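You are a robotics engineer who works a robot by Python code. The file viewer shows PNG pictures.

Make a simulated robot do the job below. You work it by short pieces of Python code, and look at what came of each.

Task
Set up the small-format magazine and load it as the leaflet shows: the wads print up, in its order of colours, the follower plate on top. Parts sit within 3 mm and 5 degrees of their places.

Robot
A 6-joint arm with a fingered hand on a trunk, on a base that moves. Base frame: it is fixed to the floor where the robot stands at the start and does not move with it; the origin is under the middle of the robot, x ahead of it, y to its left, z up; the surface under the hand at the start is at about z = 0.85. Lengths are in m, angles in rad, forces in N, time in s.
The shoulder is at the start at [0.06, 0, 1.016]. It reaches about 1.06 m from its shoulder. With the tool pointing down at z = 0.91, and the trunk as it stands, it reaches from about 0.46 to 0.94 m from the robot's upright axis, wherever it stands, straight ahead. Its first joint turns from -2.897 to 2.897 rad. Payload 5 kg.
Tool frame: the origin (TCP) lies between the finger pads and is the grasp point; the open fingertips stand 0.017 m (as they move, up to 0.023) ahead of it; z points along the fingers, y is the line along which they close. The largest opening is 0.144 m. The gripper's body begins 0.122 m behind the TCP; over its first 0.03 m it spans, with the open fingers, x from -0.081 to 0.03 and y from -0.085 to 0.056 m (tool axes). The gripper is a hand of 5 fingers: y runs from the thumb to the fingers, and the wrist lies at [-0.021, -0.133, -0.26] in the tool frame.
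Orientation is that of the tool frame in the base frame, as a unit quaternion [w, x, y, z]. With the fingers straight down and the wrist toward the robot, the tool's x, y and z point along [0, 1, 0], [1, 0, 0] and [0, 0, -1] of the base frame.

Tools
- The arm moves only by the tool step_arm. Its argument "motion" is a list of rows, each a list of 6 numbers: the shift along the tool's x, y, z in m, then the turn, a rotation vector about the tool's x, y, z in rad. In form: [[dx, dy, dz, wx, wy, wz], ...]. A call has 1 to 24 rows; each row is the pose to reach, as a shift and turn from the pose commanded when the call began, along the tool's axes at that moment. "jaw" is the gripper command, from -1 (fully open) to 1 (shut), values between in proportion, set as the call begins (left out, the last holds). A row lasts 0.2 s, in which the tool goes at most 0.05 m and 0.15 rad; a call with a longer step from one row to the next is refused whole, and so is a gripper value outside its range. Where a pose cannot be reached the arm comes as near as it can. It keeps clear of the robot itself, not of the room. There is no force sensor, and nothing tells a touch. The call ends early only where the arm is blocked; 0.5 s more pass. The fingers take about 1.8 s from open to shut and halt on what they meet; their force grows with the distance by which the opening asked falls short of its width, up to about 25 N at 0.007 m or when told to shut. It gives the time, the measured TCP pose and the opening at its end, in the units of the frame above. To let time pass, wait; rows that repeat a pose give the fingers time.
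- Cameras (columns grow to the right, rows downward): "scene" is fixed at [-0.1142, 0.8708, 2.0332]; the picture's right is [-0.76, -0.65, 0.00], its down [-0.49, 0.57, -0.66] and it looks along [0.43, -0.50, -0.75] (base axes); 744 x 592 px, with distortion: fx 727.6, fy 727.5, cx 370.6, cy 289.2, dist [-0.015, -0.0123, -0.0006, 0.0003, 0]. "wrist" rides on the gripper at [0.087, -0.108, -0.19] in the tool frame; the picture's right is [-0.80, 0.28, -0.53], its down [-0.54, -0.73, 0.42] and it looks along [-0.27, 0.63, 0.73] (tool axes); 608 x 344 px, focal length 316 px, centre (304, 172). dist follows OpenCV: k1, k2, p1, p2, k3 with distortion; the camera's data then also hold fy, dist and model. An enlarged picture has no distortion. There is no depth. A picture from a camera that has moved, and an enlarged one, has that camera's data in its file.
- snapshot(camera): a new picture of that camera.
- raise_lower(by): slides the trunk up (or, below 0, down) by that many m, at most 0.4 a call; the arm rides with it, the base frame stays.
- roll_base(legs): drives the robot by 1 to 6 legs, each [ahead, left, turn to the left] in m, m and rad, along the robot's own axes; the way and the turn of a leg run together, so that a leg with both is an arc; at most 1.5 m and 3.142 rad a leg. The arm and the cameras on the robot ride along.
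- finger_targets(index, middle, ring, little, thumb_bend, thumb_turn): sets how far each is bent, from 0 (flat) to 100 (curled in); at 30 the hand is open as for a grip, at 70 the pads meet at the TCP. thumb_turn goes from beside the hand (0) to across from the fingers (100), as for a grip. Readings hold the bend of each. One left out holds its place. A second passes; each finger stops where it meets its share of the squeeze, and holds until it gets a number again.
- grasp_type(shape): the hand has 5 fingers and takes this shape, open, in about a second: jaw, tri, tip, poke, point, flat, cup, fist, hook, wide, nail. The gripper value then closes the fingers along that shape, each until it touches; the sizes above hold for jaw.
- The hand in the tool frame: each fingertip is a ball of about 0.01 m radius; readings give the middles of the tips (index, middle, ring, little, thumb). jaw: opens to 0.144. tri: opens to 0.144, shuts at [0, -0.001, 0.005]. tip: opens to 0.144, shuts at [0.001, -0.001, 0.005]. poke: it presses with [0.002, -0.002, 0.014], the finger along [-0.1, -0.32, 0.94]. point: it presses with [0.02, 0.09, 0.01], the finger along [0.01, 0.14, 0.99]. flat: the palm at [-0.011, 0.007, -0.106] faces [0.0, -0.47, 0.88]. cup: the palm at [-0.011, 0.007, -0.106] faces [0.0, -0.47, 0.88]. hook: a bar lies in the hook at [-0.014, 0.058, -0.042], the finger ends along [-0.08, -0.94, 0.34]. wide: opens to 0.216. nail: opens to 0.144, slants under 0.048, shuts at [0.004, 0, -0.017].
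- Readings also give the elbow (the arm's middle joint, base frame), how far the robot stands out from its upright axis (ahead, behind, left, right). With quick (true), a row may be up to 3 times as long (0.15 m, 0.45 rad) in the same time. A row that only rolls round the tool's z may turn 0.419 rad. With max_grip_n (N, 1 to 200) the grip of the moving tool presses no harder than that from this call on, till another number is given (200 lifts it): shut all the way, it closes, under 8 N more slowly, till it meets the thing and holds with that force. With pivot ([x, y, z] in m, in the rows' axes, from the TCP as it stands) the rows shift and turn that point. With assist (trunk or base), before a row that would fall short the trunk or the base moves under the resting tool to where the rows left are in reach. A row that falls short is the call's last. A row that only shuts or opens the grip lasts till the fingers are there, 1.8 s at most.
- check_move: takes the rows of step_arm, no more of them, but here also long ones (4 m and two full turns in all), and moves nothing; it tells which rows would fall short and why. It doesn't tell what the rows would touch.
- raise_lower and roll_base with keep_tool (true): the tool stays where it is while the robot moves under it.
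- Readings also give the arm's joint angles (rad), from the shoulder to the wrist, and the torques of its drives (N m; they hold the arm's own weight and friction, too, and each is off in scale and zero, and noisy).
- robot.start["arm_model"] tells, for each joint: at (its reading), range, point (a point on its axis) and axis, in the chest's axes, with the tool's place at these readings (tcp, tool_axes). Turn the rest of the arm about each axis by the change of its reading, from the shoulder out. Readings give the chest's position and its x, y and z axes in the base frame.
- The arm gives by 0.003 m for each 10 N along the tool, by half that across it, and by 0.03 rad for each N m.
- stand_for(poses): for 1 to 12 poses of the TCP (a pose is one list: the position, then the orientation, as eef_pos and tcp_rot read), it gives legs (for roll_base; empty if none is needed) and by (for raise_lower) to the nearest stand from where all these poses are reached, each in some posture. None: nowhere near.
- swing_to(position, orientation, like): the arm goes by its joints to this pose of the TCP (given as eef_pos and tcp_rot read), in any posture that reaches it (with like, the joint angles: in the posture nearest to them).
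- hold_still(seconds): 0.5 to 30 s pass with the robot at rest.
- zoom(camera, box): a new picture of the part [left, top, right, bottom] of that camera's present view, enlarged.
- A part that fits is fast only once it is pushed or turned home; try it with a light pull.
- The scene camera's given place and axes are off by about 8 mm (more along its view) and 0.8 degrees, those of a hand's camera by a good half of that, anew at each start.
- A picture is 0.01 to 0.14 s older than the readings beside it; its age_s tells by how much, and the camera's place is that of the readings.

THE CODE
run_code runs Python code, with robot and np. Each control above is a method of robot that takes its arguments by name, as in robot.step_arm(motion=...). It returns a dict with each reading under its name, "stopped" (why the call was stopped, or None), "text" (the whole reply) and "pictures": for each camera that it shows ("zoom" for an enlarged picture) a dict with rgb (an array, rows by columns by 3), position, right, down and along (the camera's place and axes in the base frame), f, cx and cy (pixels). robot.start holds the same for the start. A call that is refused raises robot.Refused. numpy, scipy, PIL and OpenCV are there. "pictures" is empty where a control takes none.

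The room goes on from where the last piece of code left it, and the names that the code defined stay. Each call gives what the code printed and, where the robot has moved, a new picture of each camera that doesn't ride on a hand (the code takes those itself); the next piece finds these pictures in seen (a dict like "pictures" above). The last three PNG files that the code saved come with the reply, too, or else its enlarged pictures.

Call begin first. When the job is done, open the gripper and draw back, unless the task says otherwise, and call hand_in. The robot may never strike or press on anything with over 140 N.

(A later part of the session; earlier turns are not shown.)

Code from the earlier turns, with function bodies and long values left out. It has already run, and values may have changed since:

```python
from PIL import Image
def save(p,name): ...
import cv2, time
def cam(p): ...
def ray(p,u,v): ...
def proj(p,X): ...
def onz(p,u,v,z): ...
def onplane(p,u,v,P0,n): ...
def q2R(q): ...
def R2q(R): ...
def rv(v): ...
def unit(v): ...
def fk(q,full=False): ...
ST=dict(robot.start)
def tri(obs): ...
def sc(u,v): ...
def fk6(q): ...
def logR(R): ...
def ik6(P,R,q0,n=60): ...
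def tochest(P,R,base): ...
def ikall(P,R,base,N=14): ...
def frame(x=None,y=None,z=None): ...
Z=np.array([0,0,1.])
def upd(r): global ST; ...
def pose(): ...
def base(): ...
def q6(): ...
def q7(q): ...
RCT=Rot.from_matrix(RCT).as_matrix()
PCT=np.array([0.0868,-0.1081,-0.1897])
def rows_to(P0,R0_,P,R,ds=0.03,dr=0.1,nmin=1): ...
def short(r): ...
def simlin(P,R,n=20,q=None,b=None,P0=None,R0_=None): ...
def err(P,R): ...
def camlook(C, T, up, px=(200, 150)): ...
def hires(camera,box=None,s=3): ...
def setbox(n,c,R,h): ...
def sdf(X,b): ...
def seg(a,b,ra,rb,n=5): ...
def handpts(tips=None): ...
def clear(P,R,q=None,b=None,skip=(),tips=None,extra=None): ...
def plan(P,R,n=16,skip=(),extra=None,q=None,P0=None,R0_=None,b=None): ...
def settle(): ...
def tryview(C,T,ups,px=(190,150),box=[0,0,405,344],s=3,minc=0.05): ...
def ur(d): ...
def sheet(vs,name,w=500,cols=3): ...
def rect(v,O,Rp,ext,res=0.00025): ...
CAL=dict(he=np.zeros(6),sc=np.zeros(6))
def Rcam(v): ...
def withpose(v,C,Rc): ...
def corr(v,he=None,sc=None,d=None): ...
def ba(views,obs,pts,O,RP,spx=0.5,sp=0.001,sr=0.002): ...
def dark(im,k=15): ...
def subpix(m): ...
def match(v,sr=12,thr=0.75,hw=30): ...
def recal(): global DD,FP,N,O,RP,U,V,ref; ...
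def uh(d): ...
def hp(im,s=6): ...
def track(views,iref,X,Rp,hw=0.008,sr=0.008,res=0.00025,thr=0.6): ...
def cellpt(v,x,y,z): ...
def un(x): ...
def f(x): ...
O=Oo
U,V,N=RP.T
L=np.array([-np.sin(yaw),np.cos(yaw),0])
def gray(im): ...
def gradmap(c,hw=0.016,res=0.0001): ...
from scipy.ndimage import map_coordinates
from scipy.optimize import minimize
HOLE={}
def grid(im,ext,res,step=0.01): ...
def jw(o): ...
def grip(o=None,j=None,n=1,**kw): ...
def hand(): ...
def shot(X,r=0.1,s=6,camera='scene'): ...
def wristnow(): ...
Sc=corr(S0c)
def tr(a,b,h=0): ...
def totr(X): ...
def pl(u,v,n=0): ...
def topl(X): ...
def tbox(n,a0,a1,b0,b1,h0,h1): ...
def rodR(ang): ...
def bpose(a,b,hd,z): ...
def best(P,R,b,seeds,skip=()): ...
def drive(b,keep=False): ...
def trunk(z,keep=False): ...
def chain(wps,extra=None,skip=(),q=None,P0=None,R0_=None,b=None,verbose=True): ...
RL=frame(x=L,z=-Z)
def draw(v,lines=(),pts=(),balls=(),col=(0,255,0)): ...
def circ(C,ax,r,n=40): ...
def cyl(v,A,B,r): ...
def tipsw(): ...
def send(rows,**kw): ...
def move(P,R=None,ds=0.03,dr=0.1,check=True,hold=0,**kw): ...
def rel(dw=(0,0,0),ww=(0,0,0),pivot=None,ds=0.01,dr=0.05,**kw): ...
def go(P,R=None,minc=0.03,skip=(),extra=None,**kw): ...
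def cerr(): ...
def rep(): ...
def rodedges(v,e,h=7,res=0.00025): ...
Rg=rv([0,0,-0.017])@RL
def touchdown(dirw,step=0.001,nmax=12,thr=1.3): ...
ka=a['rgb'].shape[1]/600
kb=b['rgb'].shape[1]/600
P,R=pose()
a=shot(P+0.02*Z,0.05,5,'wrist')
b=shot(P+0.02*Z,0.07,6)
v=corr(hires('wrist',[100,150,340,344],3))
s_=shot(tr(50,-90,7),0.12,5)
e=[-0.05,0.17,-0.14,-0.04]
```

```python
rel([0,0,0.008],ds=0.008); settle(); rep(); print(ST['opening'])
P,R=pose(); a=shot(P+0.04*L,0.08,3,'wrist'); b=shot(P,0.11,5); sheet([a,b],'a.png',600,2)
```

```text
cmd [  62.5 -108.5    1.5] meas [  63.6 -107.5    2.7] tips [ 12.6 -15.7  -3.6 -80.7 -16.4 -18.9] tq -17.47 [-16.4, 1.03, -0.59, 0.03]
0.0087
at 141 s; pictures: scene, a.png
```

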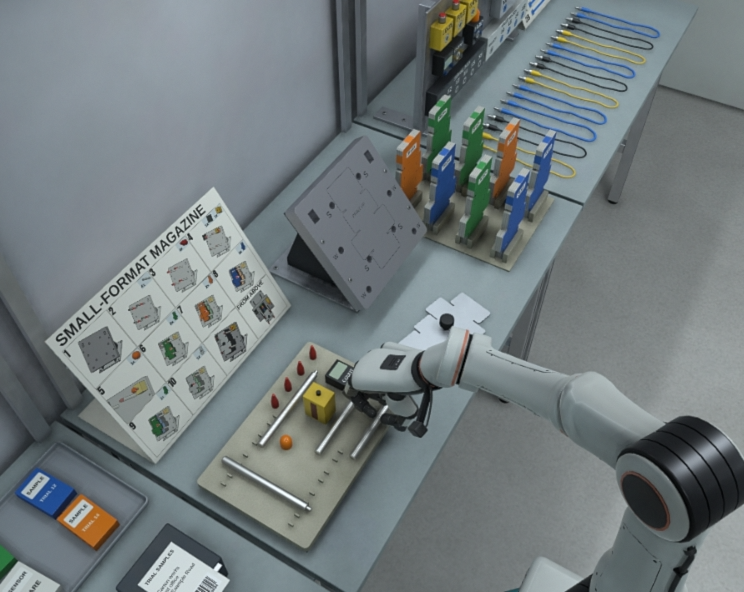

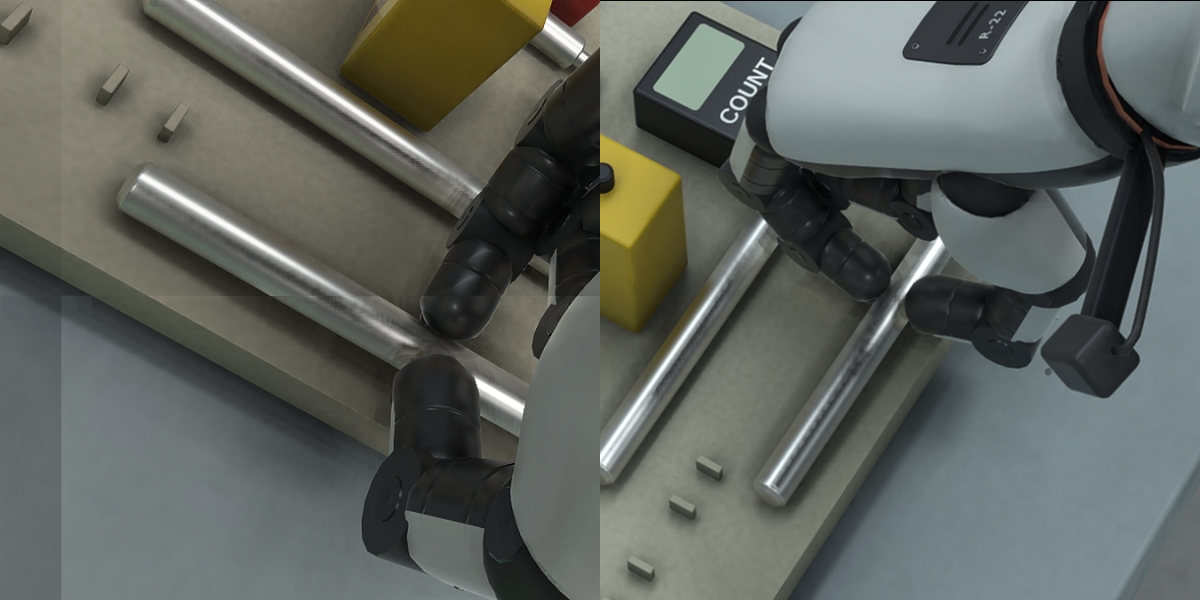

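```python
def edgeimg(v,s=1.0):
    g=np.log(cv2.GaussianBlur(v['rgb'].astype(np.float32),(0,0),s)+12)
    return cv2.Sobel(g,cv2.CV_32F,1,0)/8,cv2.Sobel(g,cv2.CV_32F,0,1)/8
def edgescore(v,E,X,T,cap=0.06):
    # X points on an edge, T tangents
    p=proj(v,X); t=proj(v,X+T*1e-4)-p; t/=np.linalg.norm(t,axis=1)[:,None]+1e-12
    mx,my=p[:,:1].astype(np.float32),p[:,1:].astype(np.float32)
    gx=map3(E[0],p); gy=map3(E[1],p)
    g=np.linalg.norm(-t[:,1:]*gx+t[:,:1]*gy,axis=1)/1.73
    return cap*np.tanh(g/cap)
def map3(I,p):
    x=np.clip(p[:,0],0,I.shape[1]-1.001); y=np.clip(p[:,1],0,I.shape[0]-1.001); x0=x.astype(int); y0=y.astype(int); fx=(x-x0)[:,None]; fy=(y-y0)[:,None]
    ok=((p[:,0]==x)&(p[:,1]==y))[:,None]
    return ok*((I[y0,x0]*(1-fx)+I[y0,x0+1]*fx)*(1-fy)+(I[y0+1,x0]*(1-fx)+I[y0+1,x0+1]*fx)*fy)
def silh(v,A,ax,ts,r):
    C=A+np.outer(ts,ax); w=v['position']-C; w=w-np.outer(w@ax,ax); d=np.linalg.norm(w,axis=1)[:,None]; w/=d; s=np.cross(ax,w)
    k=r/d; return [C+r*(k*w+sg*np.sqrt(1-k*k)*s) for sg in (1,-1)]
def fitline(v,A,ax,t0,t1,r=0.007,sr=0.008):
    # returns plane normal through camera holding the axis, and apparent radius
    E=edgeimg(v); ts=np.linspace(t0,t1,40); s=unit(np.cross(ax,v['position']-A)); T=np.tile(ax,(40,1))
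    def sc(x):
        A2=A+ax*t0+s*x[0]; B2=A+ax*t1+s*x[1]; a2=unit(B2-A2)
        return sum(edgescore(v,E,X,T).mean() for X in silh(v,A2,a2,ts-t0,x[2]))
    g=np.arange(-sr,sr+1e-9,0.0004); best=max(((sc((x,y,rr)),x,y,rr) for x in g for y in g if abs(x-y)<0.009 for rr in (r*0.97,r*1.03)))
    x=minimize(lambda x:-sc(x/1000),np.array(best[1:])*1000,method='Nelder-Mead',options=dict(initial_simplex=np.array(best[1:])*1000+np.vstack([np.zeros(3),0.2*np.eye(3)]),xatol=0.005)).x/1000
    A2=A+ax*t0+s*x[0]; B2=A+ax*t1+s*x[1]
    return unit(np.cross(A2-v['position'],B2-v['position'])),x[2],sc(x)
def fitrod(vs,A,ax,ts,r=0.007,sr=0.008):
    for it in range(2):
        fs=[fitline(v,A,ax,*t,r=r,sr=sr if it==0 else 0.0012) for v,t in zip(vs,ts)]
        a2=unit(np.cross(fs[0][0],fs[1][0])); ax=a2*np.sign(a2@ax)
        A=np.linalg.solve([fs[0][0],fs[1][0],ax],[fs[0][0]@vs[0]['position'],fs[1][0]@vs[1]['position'],ax@A])
    print('radii',[round(f[1]*1000,2) for f in fs],'score',[round(f[2],3) for f in fs],'angle',round(np.degrees(np.arccos(abs(fs[0][0]@fs[1][0])))))
    return A,ax
def fitend(v,A,ax,r=0.005,sr=0.006):
    # blunt face: circle radius r at t
    E=edgeimg(v); w=v['position']-A; w=unit(w-(w@ax)*ax); s=np.cross(ax,w); th=np.linspace(-1.2,1.2,25)[:,None]
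    best=[]
    for t in np.arange(-sr,sr,0.0001):
        sg=-1 if (v['position']-A)@ax<0 else 1   # outermost arc of the end face
        X=A+t*ax+r*(sg*np.cos(th)*w+np.sin(th)*s); T=-sg*np.sin(th)*w+np.cos(th)*s
        X2=A+(t+0.002)*ax+0.007*(np.cos(th)*w+np.sin(th)*s); T2=-np.sin(th)*w+np.cos(th)*s
        best.append((edgescore(v,E,X,T).mean()+edgescore(v,E,X2,T2).mean(),t))
    return A+max(best)[1]*ax
A,ax=fitrod([a,b],tr(-31,-109,10),-L,[(0.006,0.06),(0.006,0.06)]); A=fitend(a,A,ax)
print(totr(A),totr(A+0.09*ax),totr(A+0.176*ax))
sheet([draw(x,cyl(x,A,A+0.176*ax,0.007)) for x in (a,b)],'a.png',600,2)
```

```text
radii [np.float64(7.5), np.float64(7.06)] score [np.float64(0.1), np.float64(0.095)] angle 13
[ -31.4732 -103.1987  -10.8768] [  57.8857 -100.2757  -21.1939] [143.2731 -97.4827 -31.0524]
at 141 s; pictures: a.png
```

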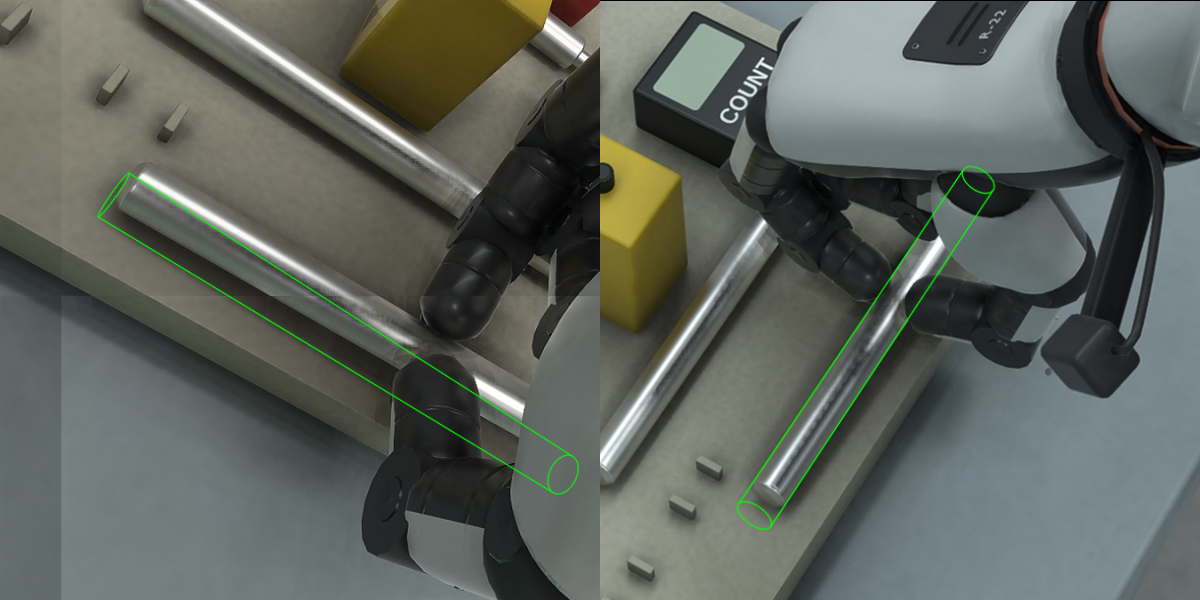

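```python
v=corr(hires('wrist',[100,150,400,344],4)); s_=shot(tr(50,-90,7),0.13,6)
e=[-0.05,0.17,-0.14,-0.07]
Image.fromarray(np.vstack([rodedges(x,e,7,0.0002) for x in (v,s_)])).save('a.png')
print(totr(v['position']),totr(s_['position']))
```

```text
[ -27.2852 -220.7235  198.5574] [-527.744  -444.6794 1161.5147]
at 141 s; pictures: a.png
```

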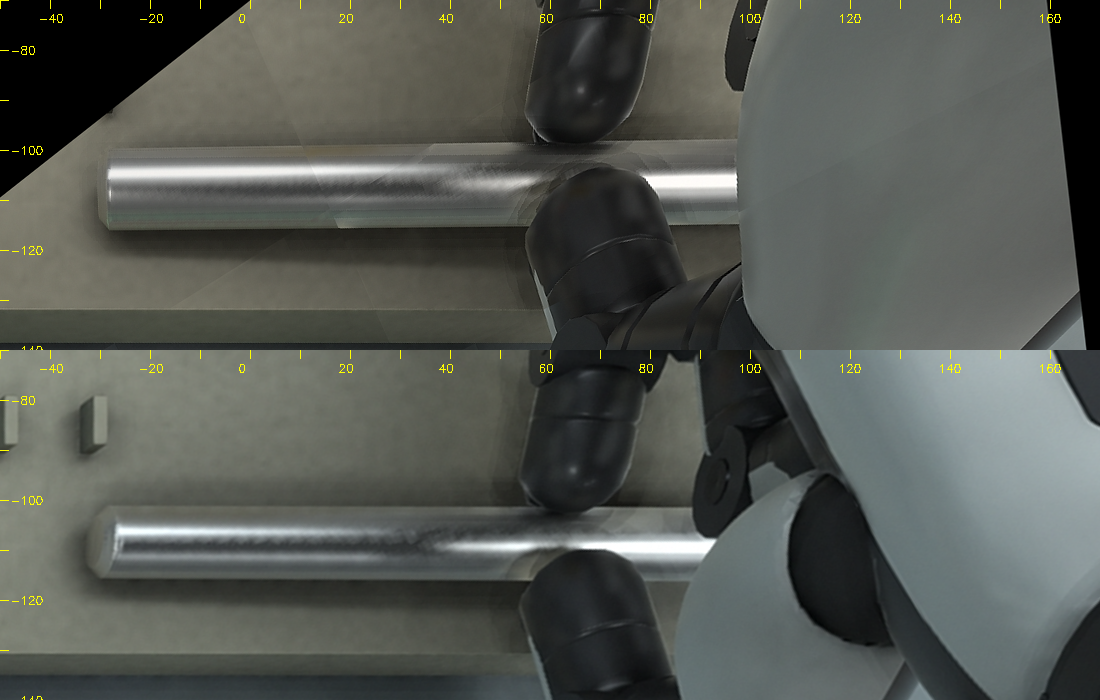

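```python
rel([0,0,0.012],ds=0.004); settle(); rep(); print(ST['opening'])
v=corr(hires('wrist',[100,150,400,344],4)); s_=shot(tr(50,-90,7),0.13,6)
Image.fromarray(np.vstack([rodedges(x,e,7,0.0002) for x in (v,s_)])).save('a.png')
```

```text
cmd [  62.5 -108.5   13.5] meas [  62.9 -108.2   14.1] tips [ 12.6 -15.7  -3.6 -80.7 -15.9 -17.9] tq -16.94 [-16.08, 1.04, -0.69, 0.0]
0.0086
at 142 s; pictures: scene, a.png
```

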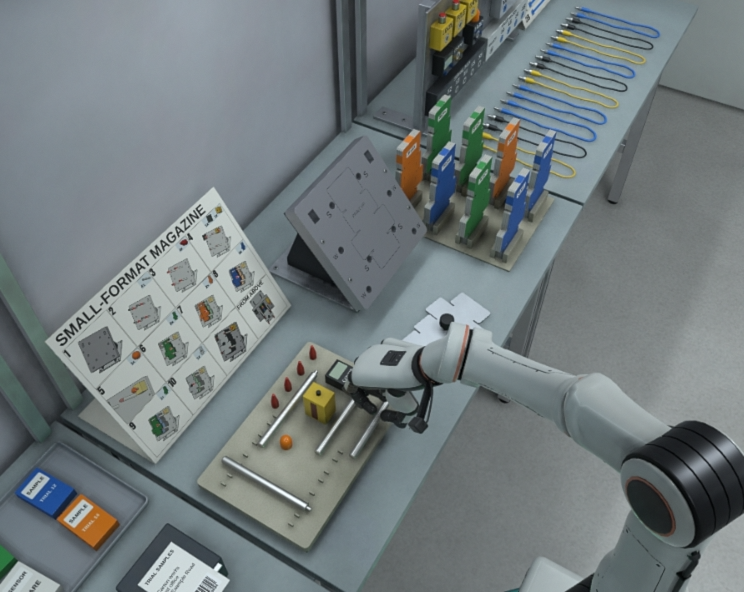

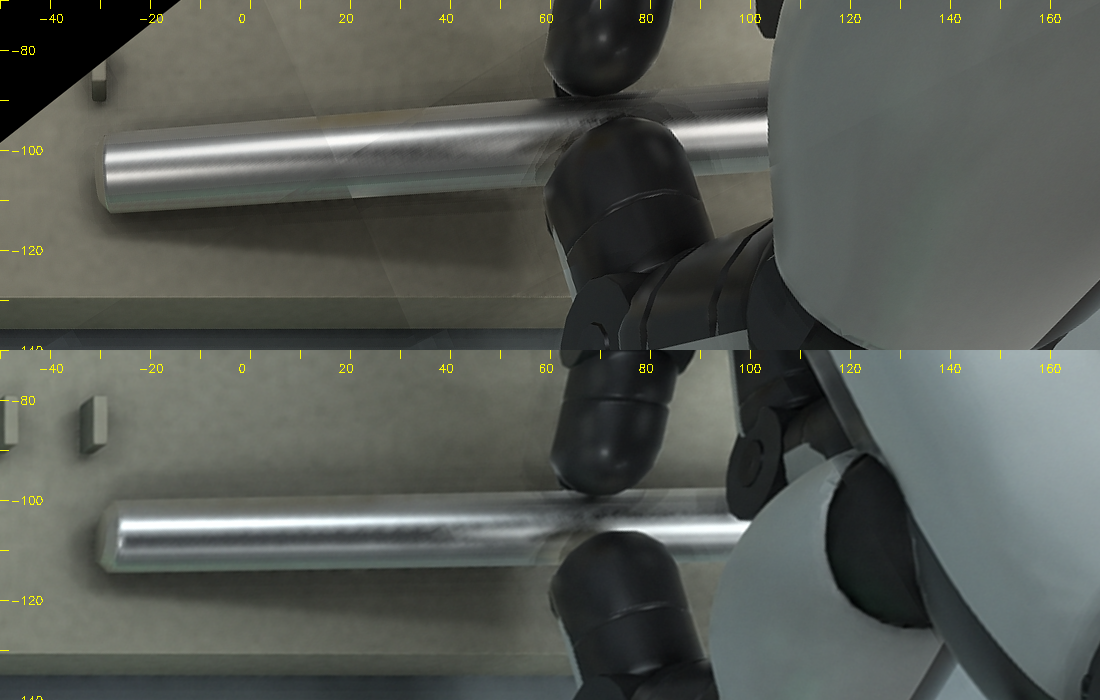

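```python
move(tr(62.5,-108.5,7),Rg,ds=0.004)
move(tr(95,-88,7),RL,ds=0.005)
move(tr(138,-88,7),RL,ds=0.005); 
move(tr(138,-88,0),RL,ds=0.003); settle(); rep(); print(ST['opening'])
def look(e,h=7,res=0.00025,wb=[60,120,400,344],name='a.png'):
    global v,s_
    v=corr(hires('wrist',wb,3)); c=tr((e[0]+e[1])*500,(e[2]+e[3])*500,h); s_=shot(c,max(e[1]-e[0],e[3]-e[2])*0.55,5)
    ims=[rodedges(x,e,h,res) for x in (v,s_)]
    Image.fromarray(np.vstack(ims) if e[1]-e[0]>e[3]-e[2] else np.hstack(ims)).save(name)
look([0.02,0.25,-0.135,-0.04])
```

```text
cmd [138. -88.   0.] meas [138.5 -88.1  -1.1] tips [ 12.3 -15.6  -3.6 -80.7 -16.1 -16.8] tq -21.26 [-15.57, 1.16, -0.29, 0.05]
0.0062
at 149 s; pictures: scene, a.png
```

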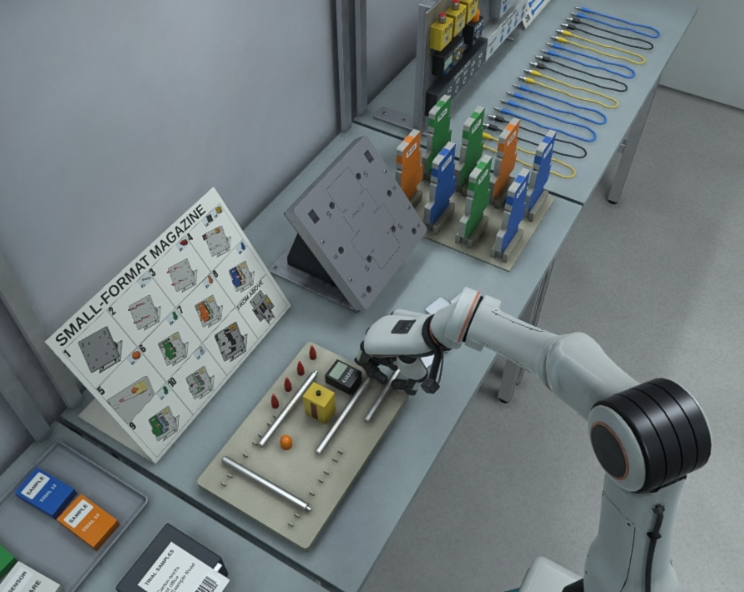

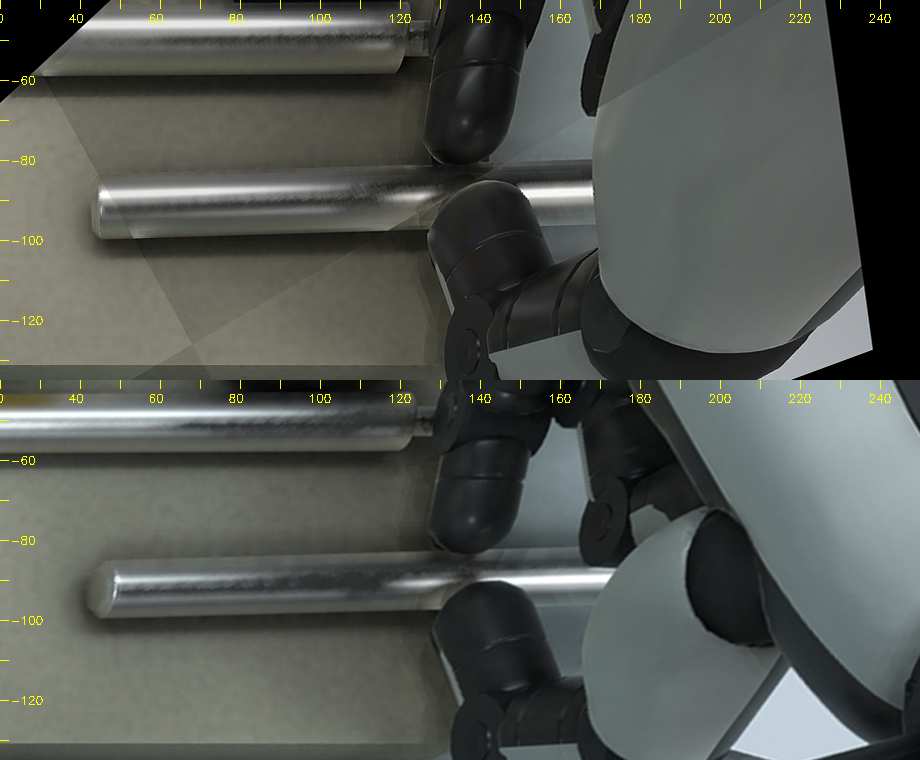

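```python
move(tr(138,-88,-4),RL,ds=0.002); settle(); rep()
grip(0.013); grip(0.017); robot.hold_still(seconds=1.0); grip(0.021); upd(robot.hold_still(seconds=1.0)); rep()
look([0.02,0.25,-0.135,-0.04],res=0.0004,name='b.png')
move(tr(138,-89,25),RL,ds=0.005); upd(robot.hold_still(seconds=1.0))
look([0.02,0.25,-0.135,-0.04])
```

```text
cmd [138. -88.  -4.] meas [138.2 -87.4  -3.1] tips [ 12.3 -15.6  -3.6 -80.7 -16.4 -18.8] tq -19.28 [-13.7, 0.91, -0.51, -0.1]
cmd [138. -88.  -4.] meas [137.1 -88.   -5. ] tips [ 21.6 -16.2  -5.2 -67.6 -22.2 -17.9] tq -20.93 [-15.5, 1.27, -0.21, 0.06]
at 157 s; pictures: scene, b.png, a.png
```

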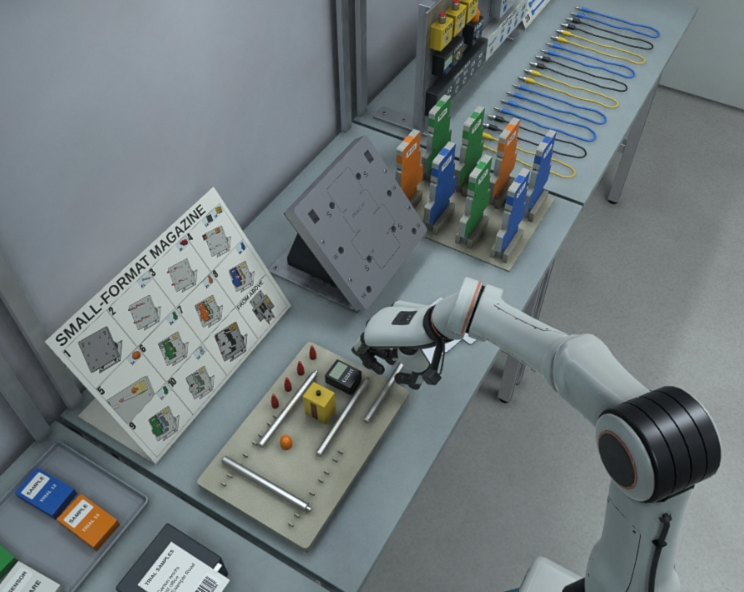

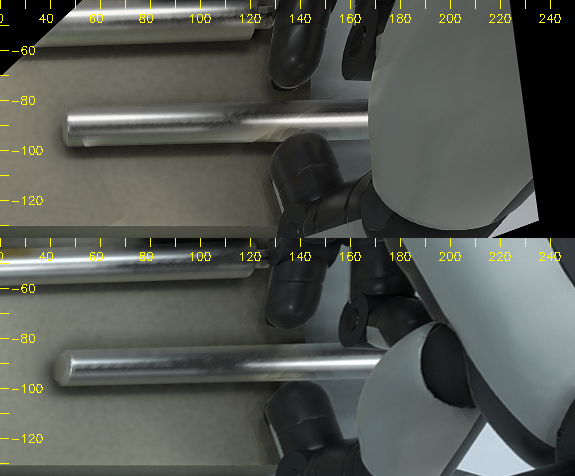

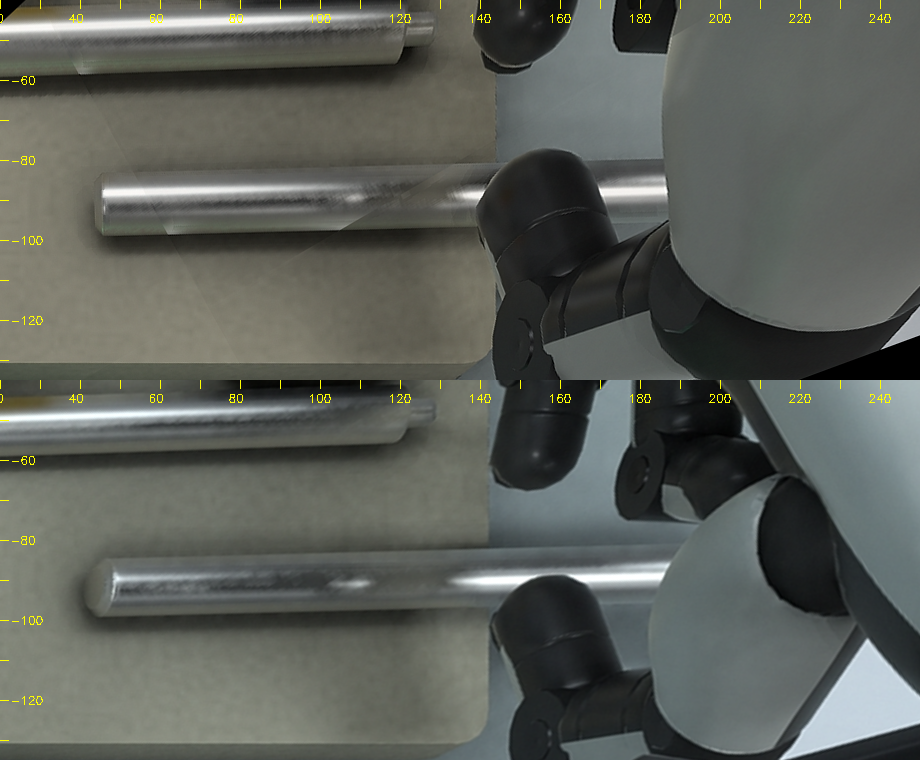

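```python
move(tr(172,-88,70),RL,ds=0.02)
upd(robot.grasp_type(shape='tri')); grip(0.028,max_grip_n=25); 
Rg=rv([0,0,0.023])@RL
move(tr(172,-88,35),Rg,ds=0.01); settle(); rep()
move(tr(172,-88,11),Rg,ds=0.005); settle(); rep()
P,R=pose(); a=shot(P+0.02*L,0.06,4,'wrist'); b=shot(P,0.08,6); sheet([draw(x,cyl(x,tr(44,-91.7,7),tr(220,-87.7,7),0.007)) for x in (a,b)],'a.png',600,2)
```

```text
cmd [172. -88.  35.] meas [171.4 -87.   32.8] tips [ 23.7   5.9  24.    4.3 -24.8   4.9] tq -21.97 [-16.33, 1.42, -0.2, 0.05]
cmd [172. -88.  11.] meas [173.4 -87.1  10.6] tips [ 23.7   5.9  24.    4.3 -24.8   4.9] tq -22.5 [-16.08, 1.36, -0.12, 0.07]
at 165 s; pictures: scene, a.png
```

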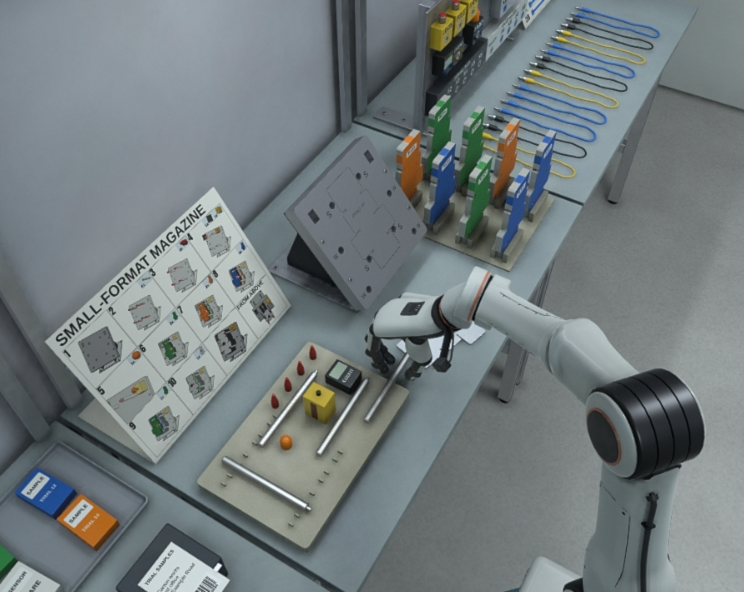

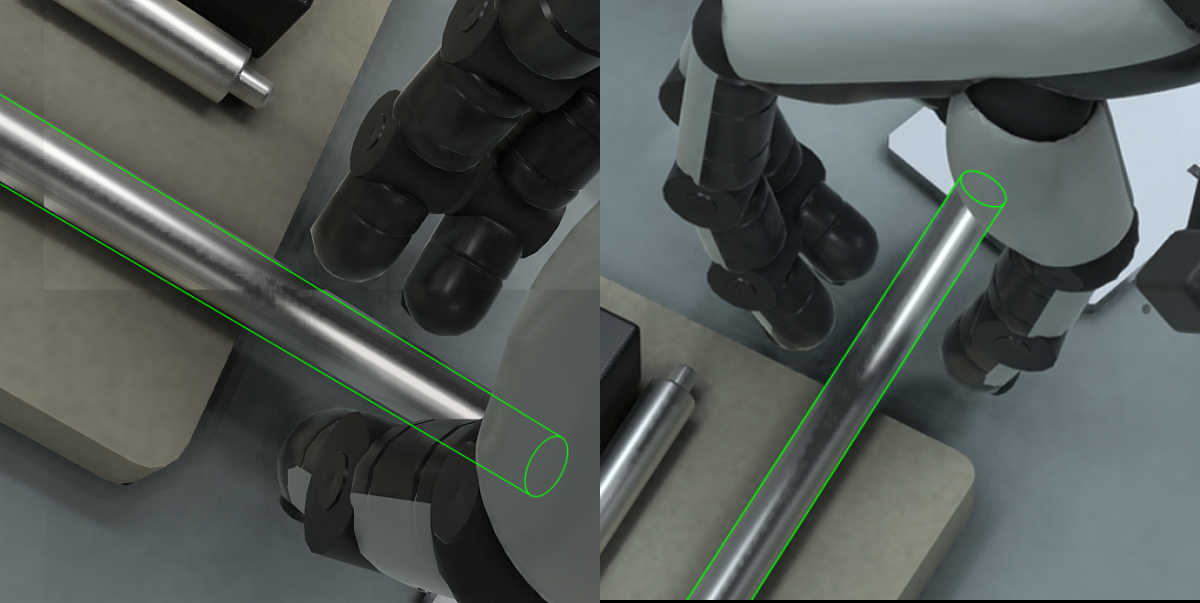

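```python
grip(0.018); grip(j=1,max_grip_n=7); settle(); rep(); print(ST['opening'])
grip(j=1,max_grip_n=15); settle(); rep(); print(ST['opening'])
rel([0,0,0.015],ds=0.004); settle(); rep(); print(ST['opening']); hand()
P,R=pose(); a=shot(P+0.06*L,0.085,3,'wrist'); b=shot(P+0.04*L,0.11,5); sheet([draw(x,cyl(x,tr(44,-91.7,22),tr(220,-87.7,22),0.007)) for x in (a,b)],'a.png',600,2)
```

```text
cmd [172. -88.  11.] meas [173.4 -87.1  10.4] tips [ 15.4   5.9  15.5   7.  -15.9   3.7] tq -22.71 [-16.02, 1.41, -0.11, 0.06]
0.0106
cmd [172. -88.  11.] meas [173.4 -87.1  10.5] tips [ 14.3   6.   13.7   5.  -15.6   4. ] tq -22.14 [-15.92, 1.42, -0.08, 0.12]
0.0095
cmd [172. -88.  26.] meas [173.4 -87.2  26. ] tips [ 14.3   6.   13.7   5.  -15.6   4. ] tq -21.89 [-16.44, 1.48, -0.15, 0.05]
0.0095
tri 0.0095 [67.0, 68.0, 100.0, 100.0, 67.0, 100.0] [[0.0116, 0.0143, 0.006], [-0.013, 0.0137, 0.005], [-0.0353, -0.0059, -0.0932], [-0.053, -0.0077, -0.0999], [0.0002, -0.0156, 0.004]]
at 171 s; pictures: scene, a.png
```

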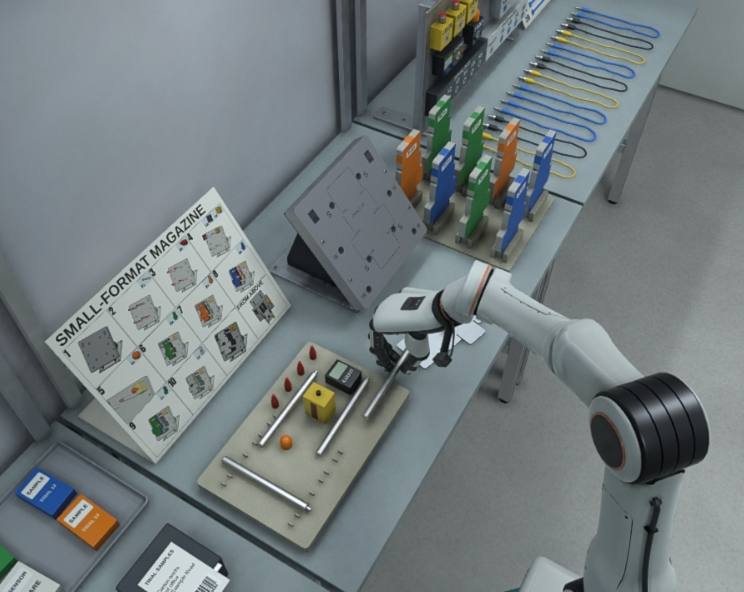

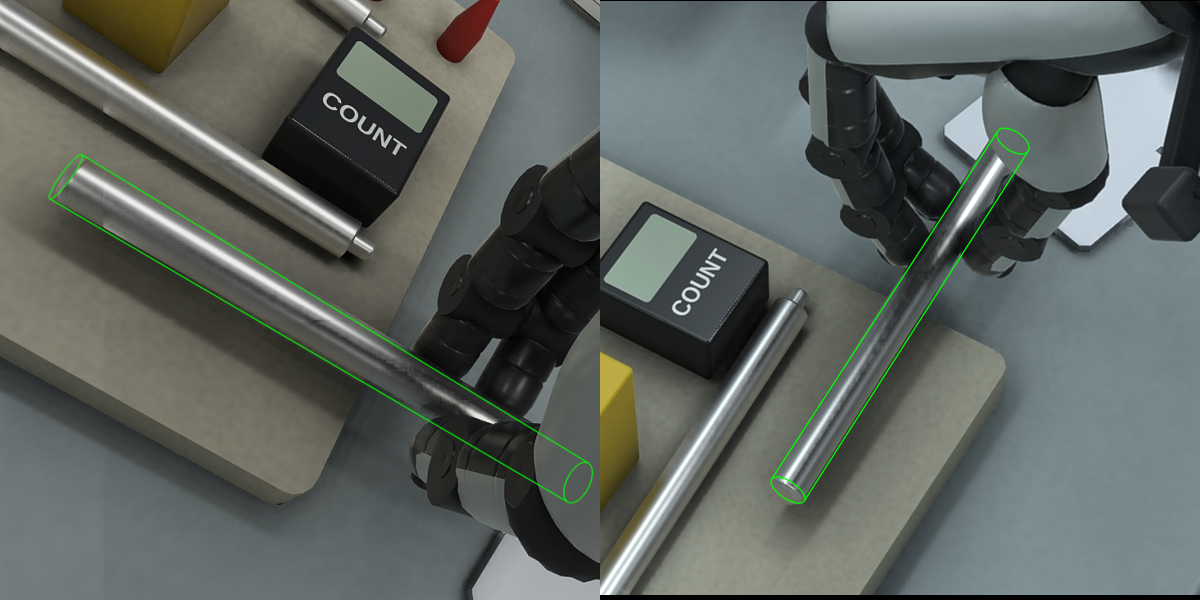

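```python
RODT=[np.array([0.129,-0.001,0.004]),np.array([-1.,0,0])]  # blunt end, axis toward the spigot (tool frame)
def rodx(): return seg(RODT[0],RODT[0]+0.185*RODT[1],0.007,0.007,14)
RI=rodR(55)
def rodpose(h,n,R=RI): return O+HOLE[h][0]*U+HOLE[h][1]*V+n/1000*N-R@RODT[0],R
wps=[(tr(172,-88,200),RL),(tr(230,-90,300),rv(0.5*logR(RI@RL.T))@RL),rodpose('lr',90),rodpose('lr',40)]
chain(wps,extra=rodx())
```

```text
[ 0.7   0.03  1.69  0.19  1.13 -1.21] {'s': 0.176, 'j2': 0.03, 'c': (0.006, 'fol')}
   [ 0.38 -0.15  1.8  -1.02  0.85  0.17] {'s': 0.151, 'j2': -0.16, 'c': (0.135, 'sensor')}
   [ 0.45  0.32  1.78 -2.25  1.4   1.1 ] {'s': 0.162, 'j2': -0.14, 'c': (0.074, 'magbase')}
   [ 0.42  0.45  1.67 -2.25  1.44  1.1 ] {'s': 0.193, 'j2': 0.33, 'c': (0.025, 'magbase')}
at 171 s; pictures: none, as the robot has not moved
```

```python
for P,R in wps: move(P,R,ds=0.02,dr=0.07)
settle(); hand(); print(cerr())
vw=corr(hires('wrist',[0,0,340,300],3)); P,R=pose(); vs=shot(P+R@RODT[0]*0.7,0.13,6)
def rodw(): P,R=pose(); return P+R@RODT[0],R@RODT[1]
A,ax=rodw()
def holes(): return [circ(O+HOLE[k][0]*U+HOLE[k][1]*V,N,0.0073) for k in ('ul','ur','ll','lr')]
sheet([draw(x,cyl(x,A,A+0.176*ax,0.007)+holes()) for x in (vw,vs)],'a.png',800,2)
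```

```text
tri 0.0102 [68.0, 68.0, 100.0, 100.0, 67.0, 100.0] [[0.012, 0.0142, 0.0053], [-0.013, 0.0137, 0.005], [-0.0353, -0.0059, -0.0932], [-0.053, -0.0077, -0.0999], [0.0002, -0.0156, 0.004]]
(array([ 1.7, -2.1, -2.1]), array([0.7, 4.4, 6. ]))
at 180 s; pictures: scene, a.png
```

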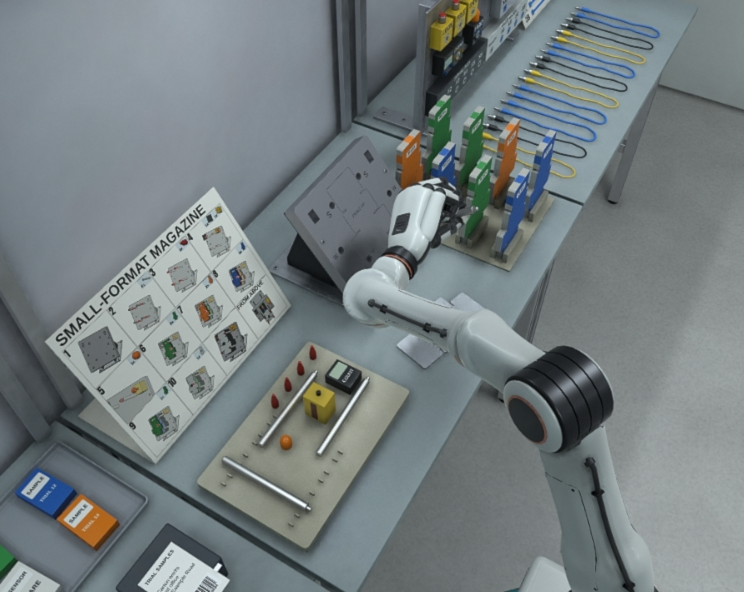

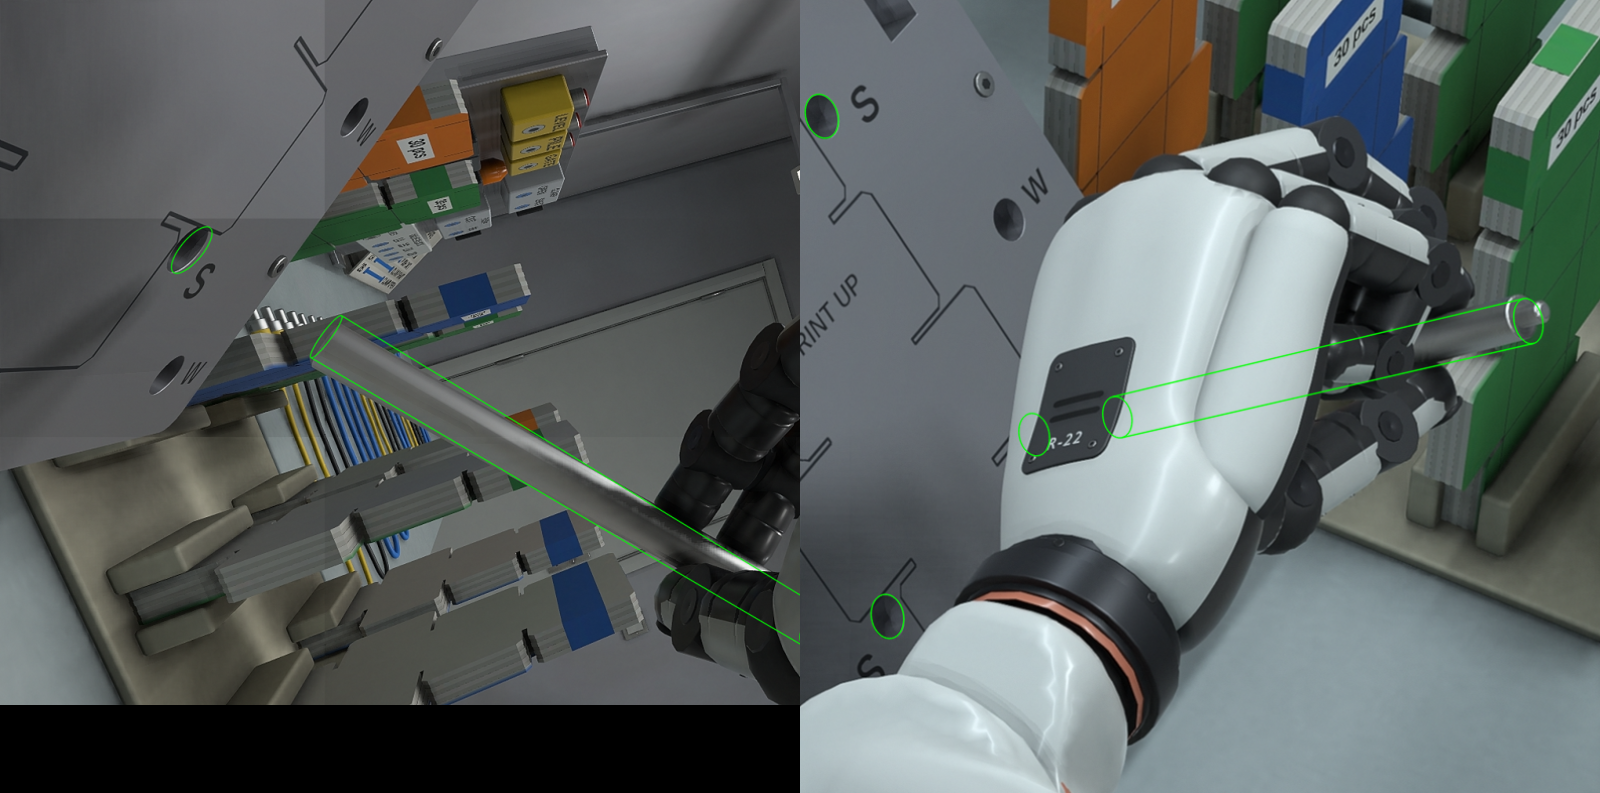

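```python
def toolof(v):
    # tool pose implied by a corrected wrist view
    Rc=Rcam(v)@rv(CAL['he'][3:]).T; C=v['position']-Rc@CAL['he'][:3]; Rt=Rc@RCT.T; return C-Rt@PCT,Rt
for ang in (85,95):
    R=rodR(ang); P=pl(20,90,90)-R@RODT[0]; print(ang,plan(P,R,extra=rodx()))
R=rodR(90); PM=(pl(20,90,90)-R@RODT[0],R)
go(*rodpose('lr',90),extra=rodx(),minc=0.015,ds=0.02); go(*PM,extra=rodx(),ds=0.02,dr=0.07); settle()
def rodviews():
    A,ax=rodw(); c=corr(wristnow()); pp=proj(c,np.array([A,A+0.11*ax])); vw=corr(hires('wrist',[*(pp.min(0)-18),*(pp.max(0)+18)],5.9))
    return vw,shot(A+0.08*ax,0.11,6)
vw,vs=rodviews(); A,ax=rodw()
sheet([draw(x,cyl(x,A,A+0.176*ax,0.007)) for x in (vw,vs)],'a.png',800,2)
```

```text
85 (array([ 0.4253,  0.3137,  1.7577, -2.7908,  1.4122,  1.2715]), {'s': 0.194, 'j2': 0.31, 'c': (0.029, 'magbase')})
95 (None, ('ik', 0.8125))
Traceback (most recent call last):
  File "code52", line 8, in <module>
    go(*rodpose('lr',90),extra=rodx(),minc=0.015,ds=0.02); go(*PM,extra=rodx(),ds=0.02,dr=0.07); settle()
                                                           ~~^^^^^^^^^^^^^^^^^^^^^^^^^^^^^^^^^^
  File "code32", line 23, in go
    if q is None or info['c'][0]<minc: raise Exception('plan: %s'%(info,))
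                                       ^^^^^^^^^^^^^^^^^^^^^^^^^^^^^^^^^^^
Exception: plan: ('ik', 0.9375)
at 181 s; pictures: scene
```

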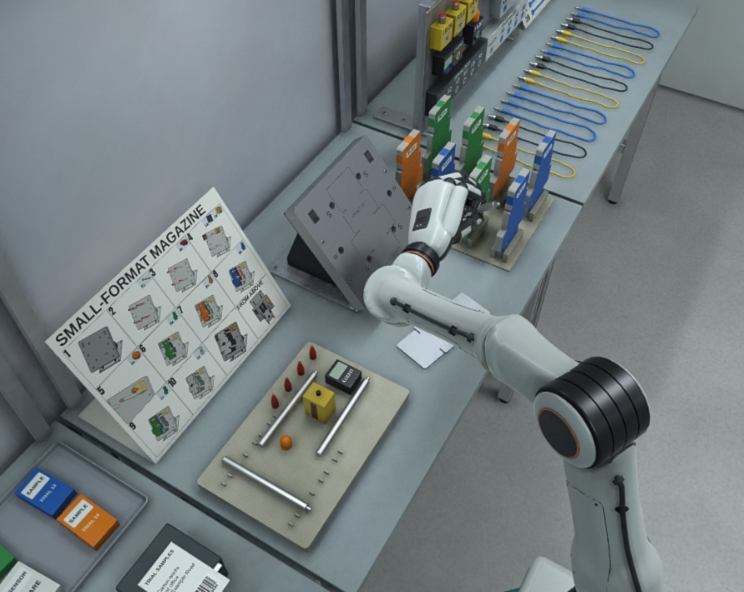

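```python
def rodviews():
    A,ax=rodw(); c=corr(wristnow()); pp=proj(c,np.array([A,A+0.11*ax])); vw=corr(hires('wrist',[*(pp.min(0)-18),*(pp.max(0)+18)],5.9))
    return vw,shot(A+0.08*ax,0.11,6)
Pm=tr(300,-40,290)
for ang in (70,85,100):
  for yw in (0,25):
    for pt in (0,25):
        R=rv([0,0,np.radians(yw)])@rv(U*np.radians(pt))@rodR(ang); d=R.T@unit(Pm-Sc['position']); q,info=plan(Pm,R,extra=rodx())
        print(ang,yw,pt,round(d[0],2),round(np.degrees(np.arctan2(d[1],d[2]))),None if q is None else np.round(q,2),info)
```

```text
70 0 0 0.67 -8 [ 0.23  0.28  1.84 -2.48  1.62  1.05] {'s': 0.203, 'j2': 0.28, 'c': (0.061, 'plate')}
70 0 25 0.47 -22 [ 0.22  0.33  1.82 -2.54  1.8   1.41] {'s': 0.203, 'j2': 0.3, 'c': (0.072, 'magbase')}
70 25 0 0.43 -16 [ 0.4   0.03  2.16 -2.82  1.17  1.61] {'s': 0.199, 'j2': 0.03, 'c': (0.067, 'plate')}
70 25 25 0.17 -23 [ 0.38  0.07  2.16 -2.8   1.35  1.95] {'s': 0.204, 'j2': 0.07, 'c': (0.072, 'magbase')}
85 0 0 0.67 -23 [ 0.29  0.28  2.02 -2.86  1.72  1.23] {'s': 0.205, 'j2': 0.27, 'c': (0.061, 'plate')}
85 0 25 0.47 -37 None ('ik', 0.9375)
85 25 0 0.43 -31 None ('ik', 0.625)
85 25 25 0.17 -38 None ('ik', 0.6875)
100 0 0 0.67 -38 None ('ik', 0.625)
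100 0 25 0.47 -52 None ('ik', 0.625)
100 25 0 0.43 -46 None ('ik', 0.5)
100 25 25 0.17 -53 None ('ik', 0.5)
at 181 s; pictures: none, as the robot has not moved
```

```python
RM=rv([0,0,np.radians(15)])@rv(U*np.radians(25))@rodR(70); PM=(Pm,RM)
go(*PM,extra=rodx(),ds=0.02,dr=0.07); settle()
vw,vs=rodviews(); A,ax=rodw()
def strip(v,A,ax,t0=-0.01,t1=0.19,res=0.00015,hw=0.016):
    w=v['position']-A; w=unit(w-(w@ax)*ax); Rp=np.stack([ax,np.cross(w,ax),w],1); e=[t0,t1,-hw,hw]
    im=rect(v,A,Rp,e,res)
    for sg in (1,-1):
        y=int(round((hw-sg*0.007)/res)); im[y,::8]=(0,255,0); im[y,1::8]=(0,255,0)
    im[::4,int(round(-t0/res))]=(0,255,0); 
    if t1>0.176: im[::4,int(round((0.176-t0)/res))]=(0,255,0)
    return im
Image.fromarray(np.vstack([strip(x,A,ax) for x in (vw,vs)])).save('a.png')
```

```text
at 184 s; pictures: scene, a.png
```

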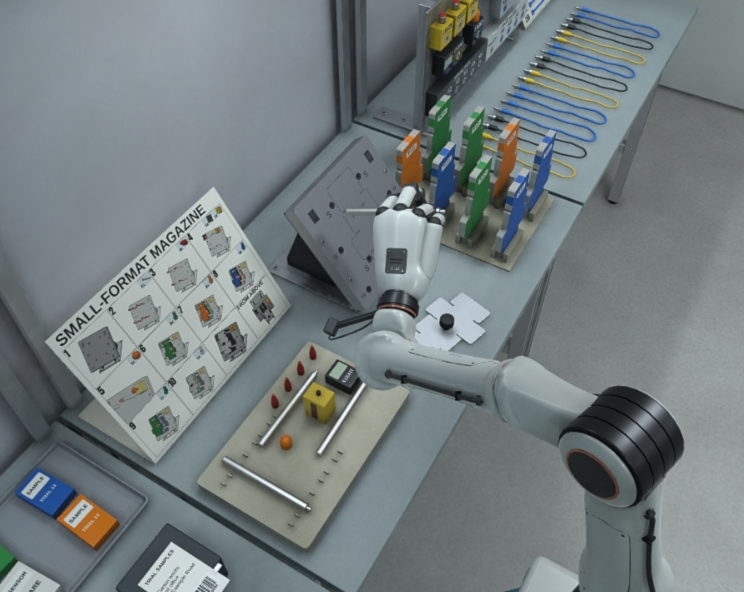

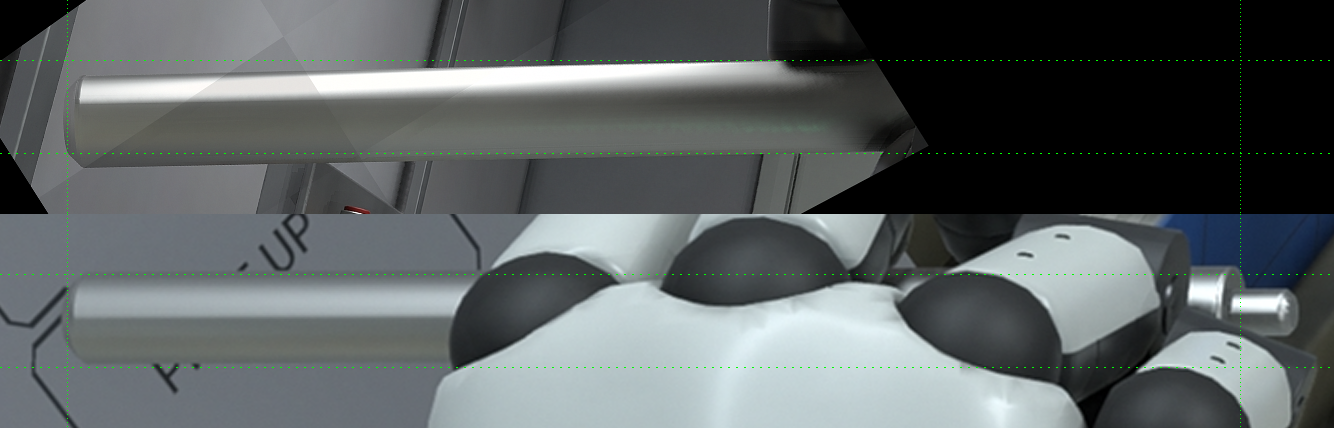

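```python
RR=0.00683
def stripframe(v,A,ax):
    w=v['position']-A; w=unit(w-(w@ax)*ax); return np.stack([ax,np.cross(w,ax),w],1)
def planefrom(v,A,ax,pts):
    Rp=stripframe(v,A,ax); X=[A+Rp@[t/1000,o/1000,0] for t,o in pts]; return unit(np.cross(X[0]-v['position'],X[1]-v['position']))
def isect(vs_,ns,A,ax):
    a2=unit(np.cross(*ns)); a2*=np.sign(a2@ax)
    return np.linalg.solve([ns[0],ns[1],a2],[ns[0]@vs_[0]['position'],ns[1]@vs_[1]['position'],a2@A]),a2
def stripedges(v,A,ax,t0,t1,sr=4.0,r=RR,res=0.0001):
    Rp=stripframe(v,A,ax); hw=0.014; im=np.log(cv2.GaussianBlur(rect(v,A,Rp,[t0/1000,t1/1000,-hw,hw],res).astype(np.float32),(0,0),1.2)+12)
    g=np.linalg.norm(cv2.Sobel(im,cv2.CV_32F,0,1),axis=2)/8; g=np.tanh(g/0.02); n=g.shape[1]; xs=np.linspace(0,n-1,60); w=xs/(n-1)
    def sc(o0,o1,rr): 
        o=o0*(1-w)+o1*w; return sum(map_coordinates(g,[(hw*1000-o-sg*rr)/(res*1000),xs],order=1).mean() for sg in(1,-1))
    gr=np.arange(-sr,sr,0.2); b=max((sc(x,y,r*1000),x,y) for x in gr for y in gr)
    x=minimize(lambda x:-sc(*x),[b[1],b[2],r*1000],method='Nelder-Mead',options=dict(initial_simplex=np.array([b[1],b[2],r*1000])+np.vstack([np.zeros(3),0.1*np.eye(3)]))).x
    print('edges',np.round(x,2),round(sc(*x),2)); return [(t0,x[0]),(t1,x[1])]
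ew=stripedges(vw,A,ax,4,100); es=stripedges(vs,A,ax,4,55,sr=2)
es=[(30,np.mean([es[0][1],es[1][1]])),(180,1.3)]
A2,ax2=isect([vw,vs],[planefrom(vw,A,ax,ew),planefrom(vs,A,ax,es)],A,ax)
Pt,Rt=toolof(vw); RODT=[Rt.T@(A2-Pt),Rt.T@ax2]; print(RODT,RODT[0]+0.129*RODT[1])
Image.fromarray(np.vstack([strip(x,A2,ax2,hw=0.011) for x in (vw,vs)])).save('a.png')
```

```text
edges [-2.4  -0.2   6.78] 1.97
edges [0.48 0.7  6.91] 1.79
[array([ 0.1287, -0.0014,  0.0065]), array([-0.9997,  0.0137, -0.0222])] [-0.0003  0.0003  0.0037]
at 184 s; pictures: a.png
```

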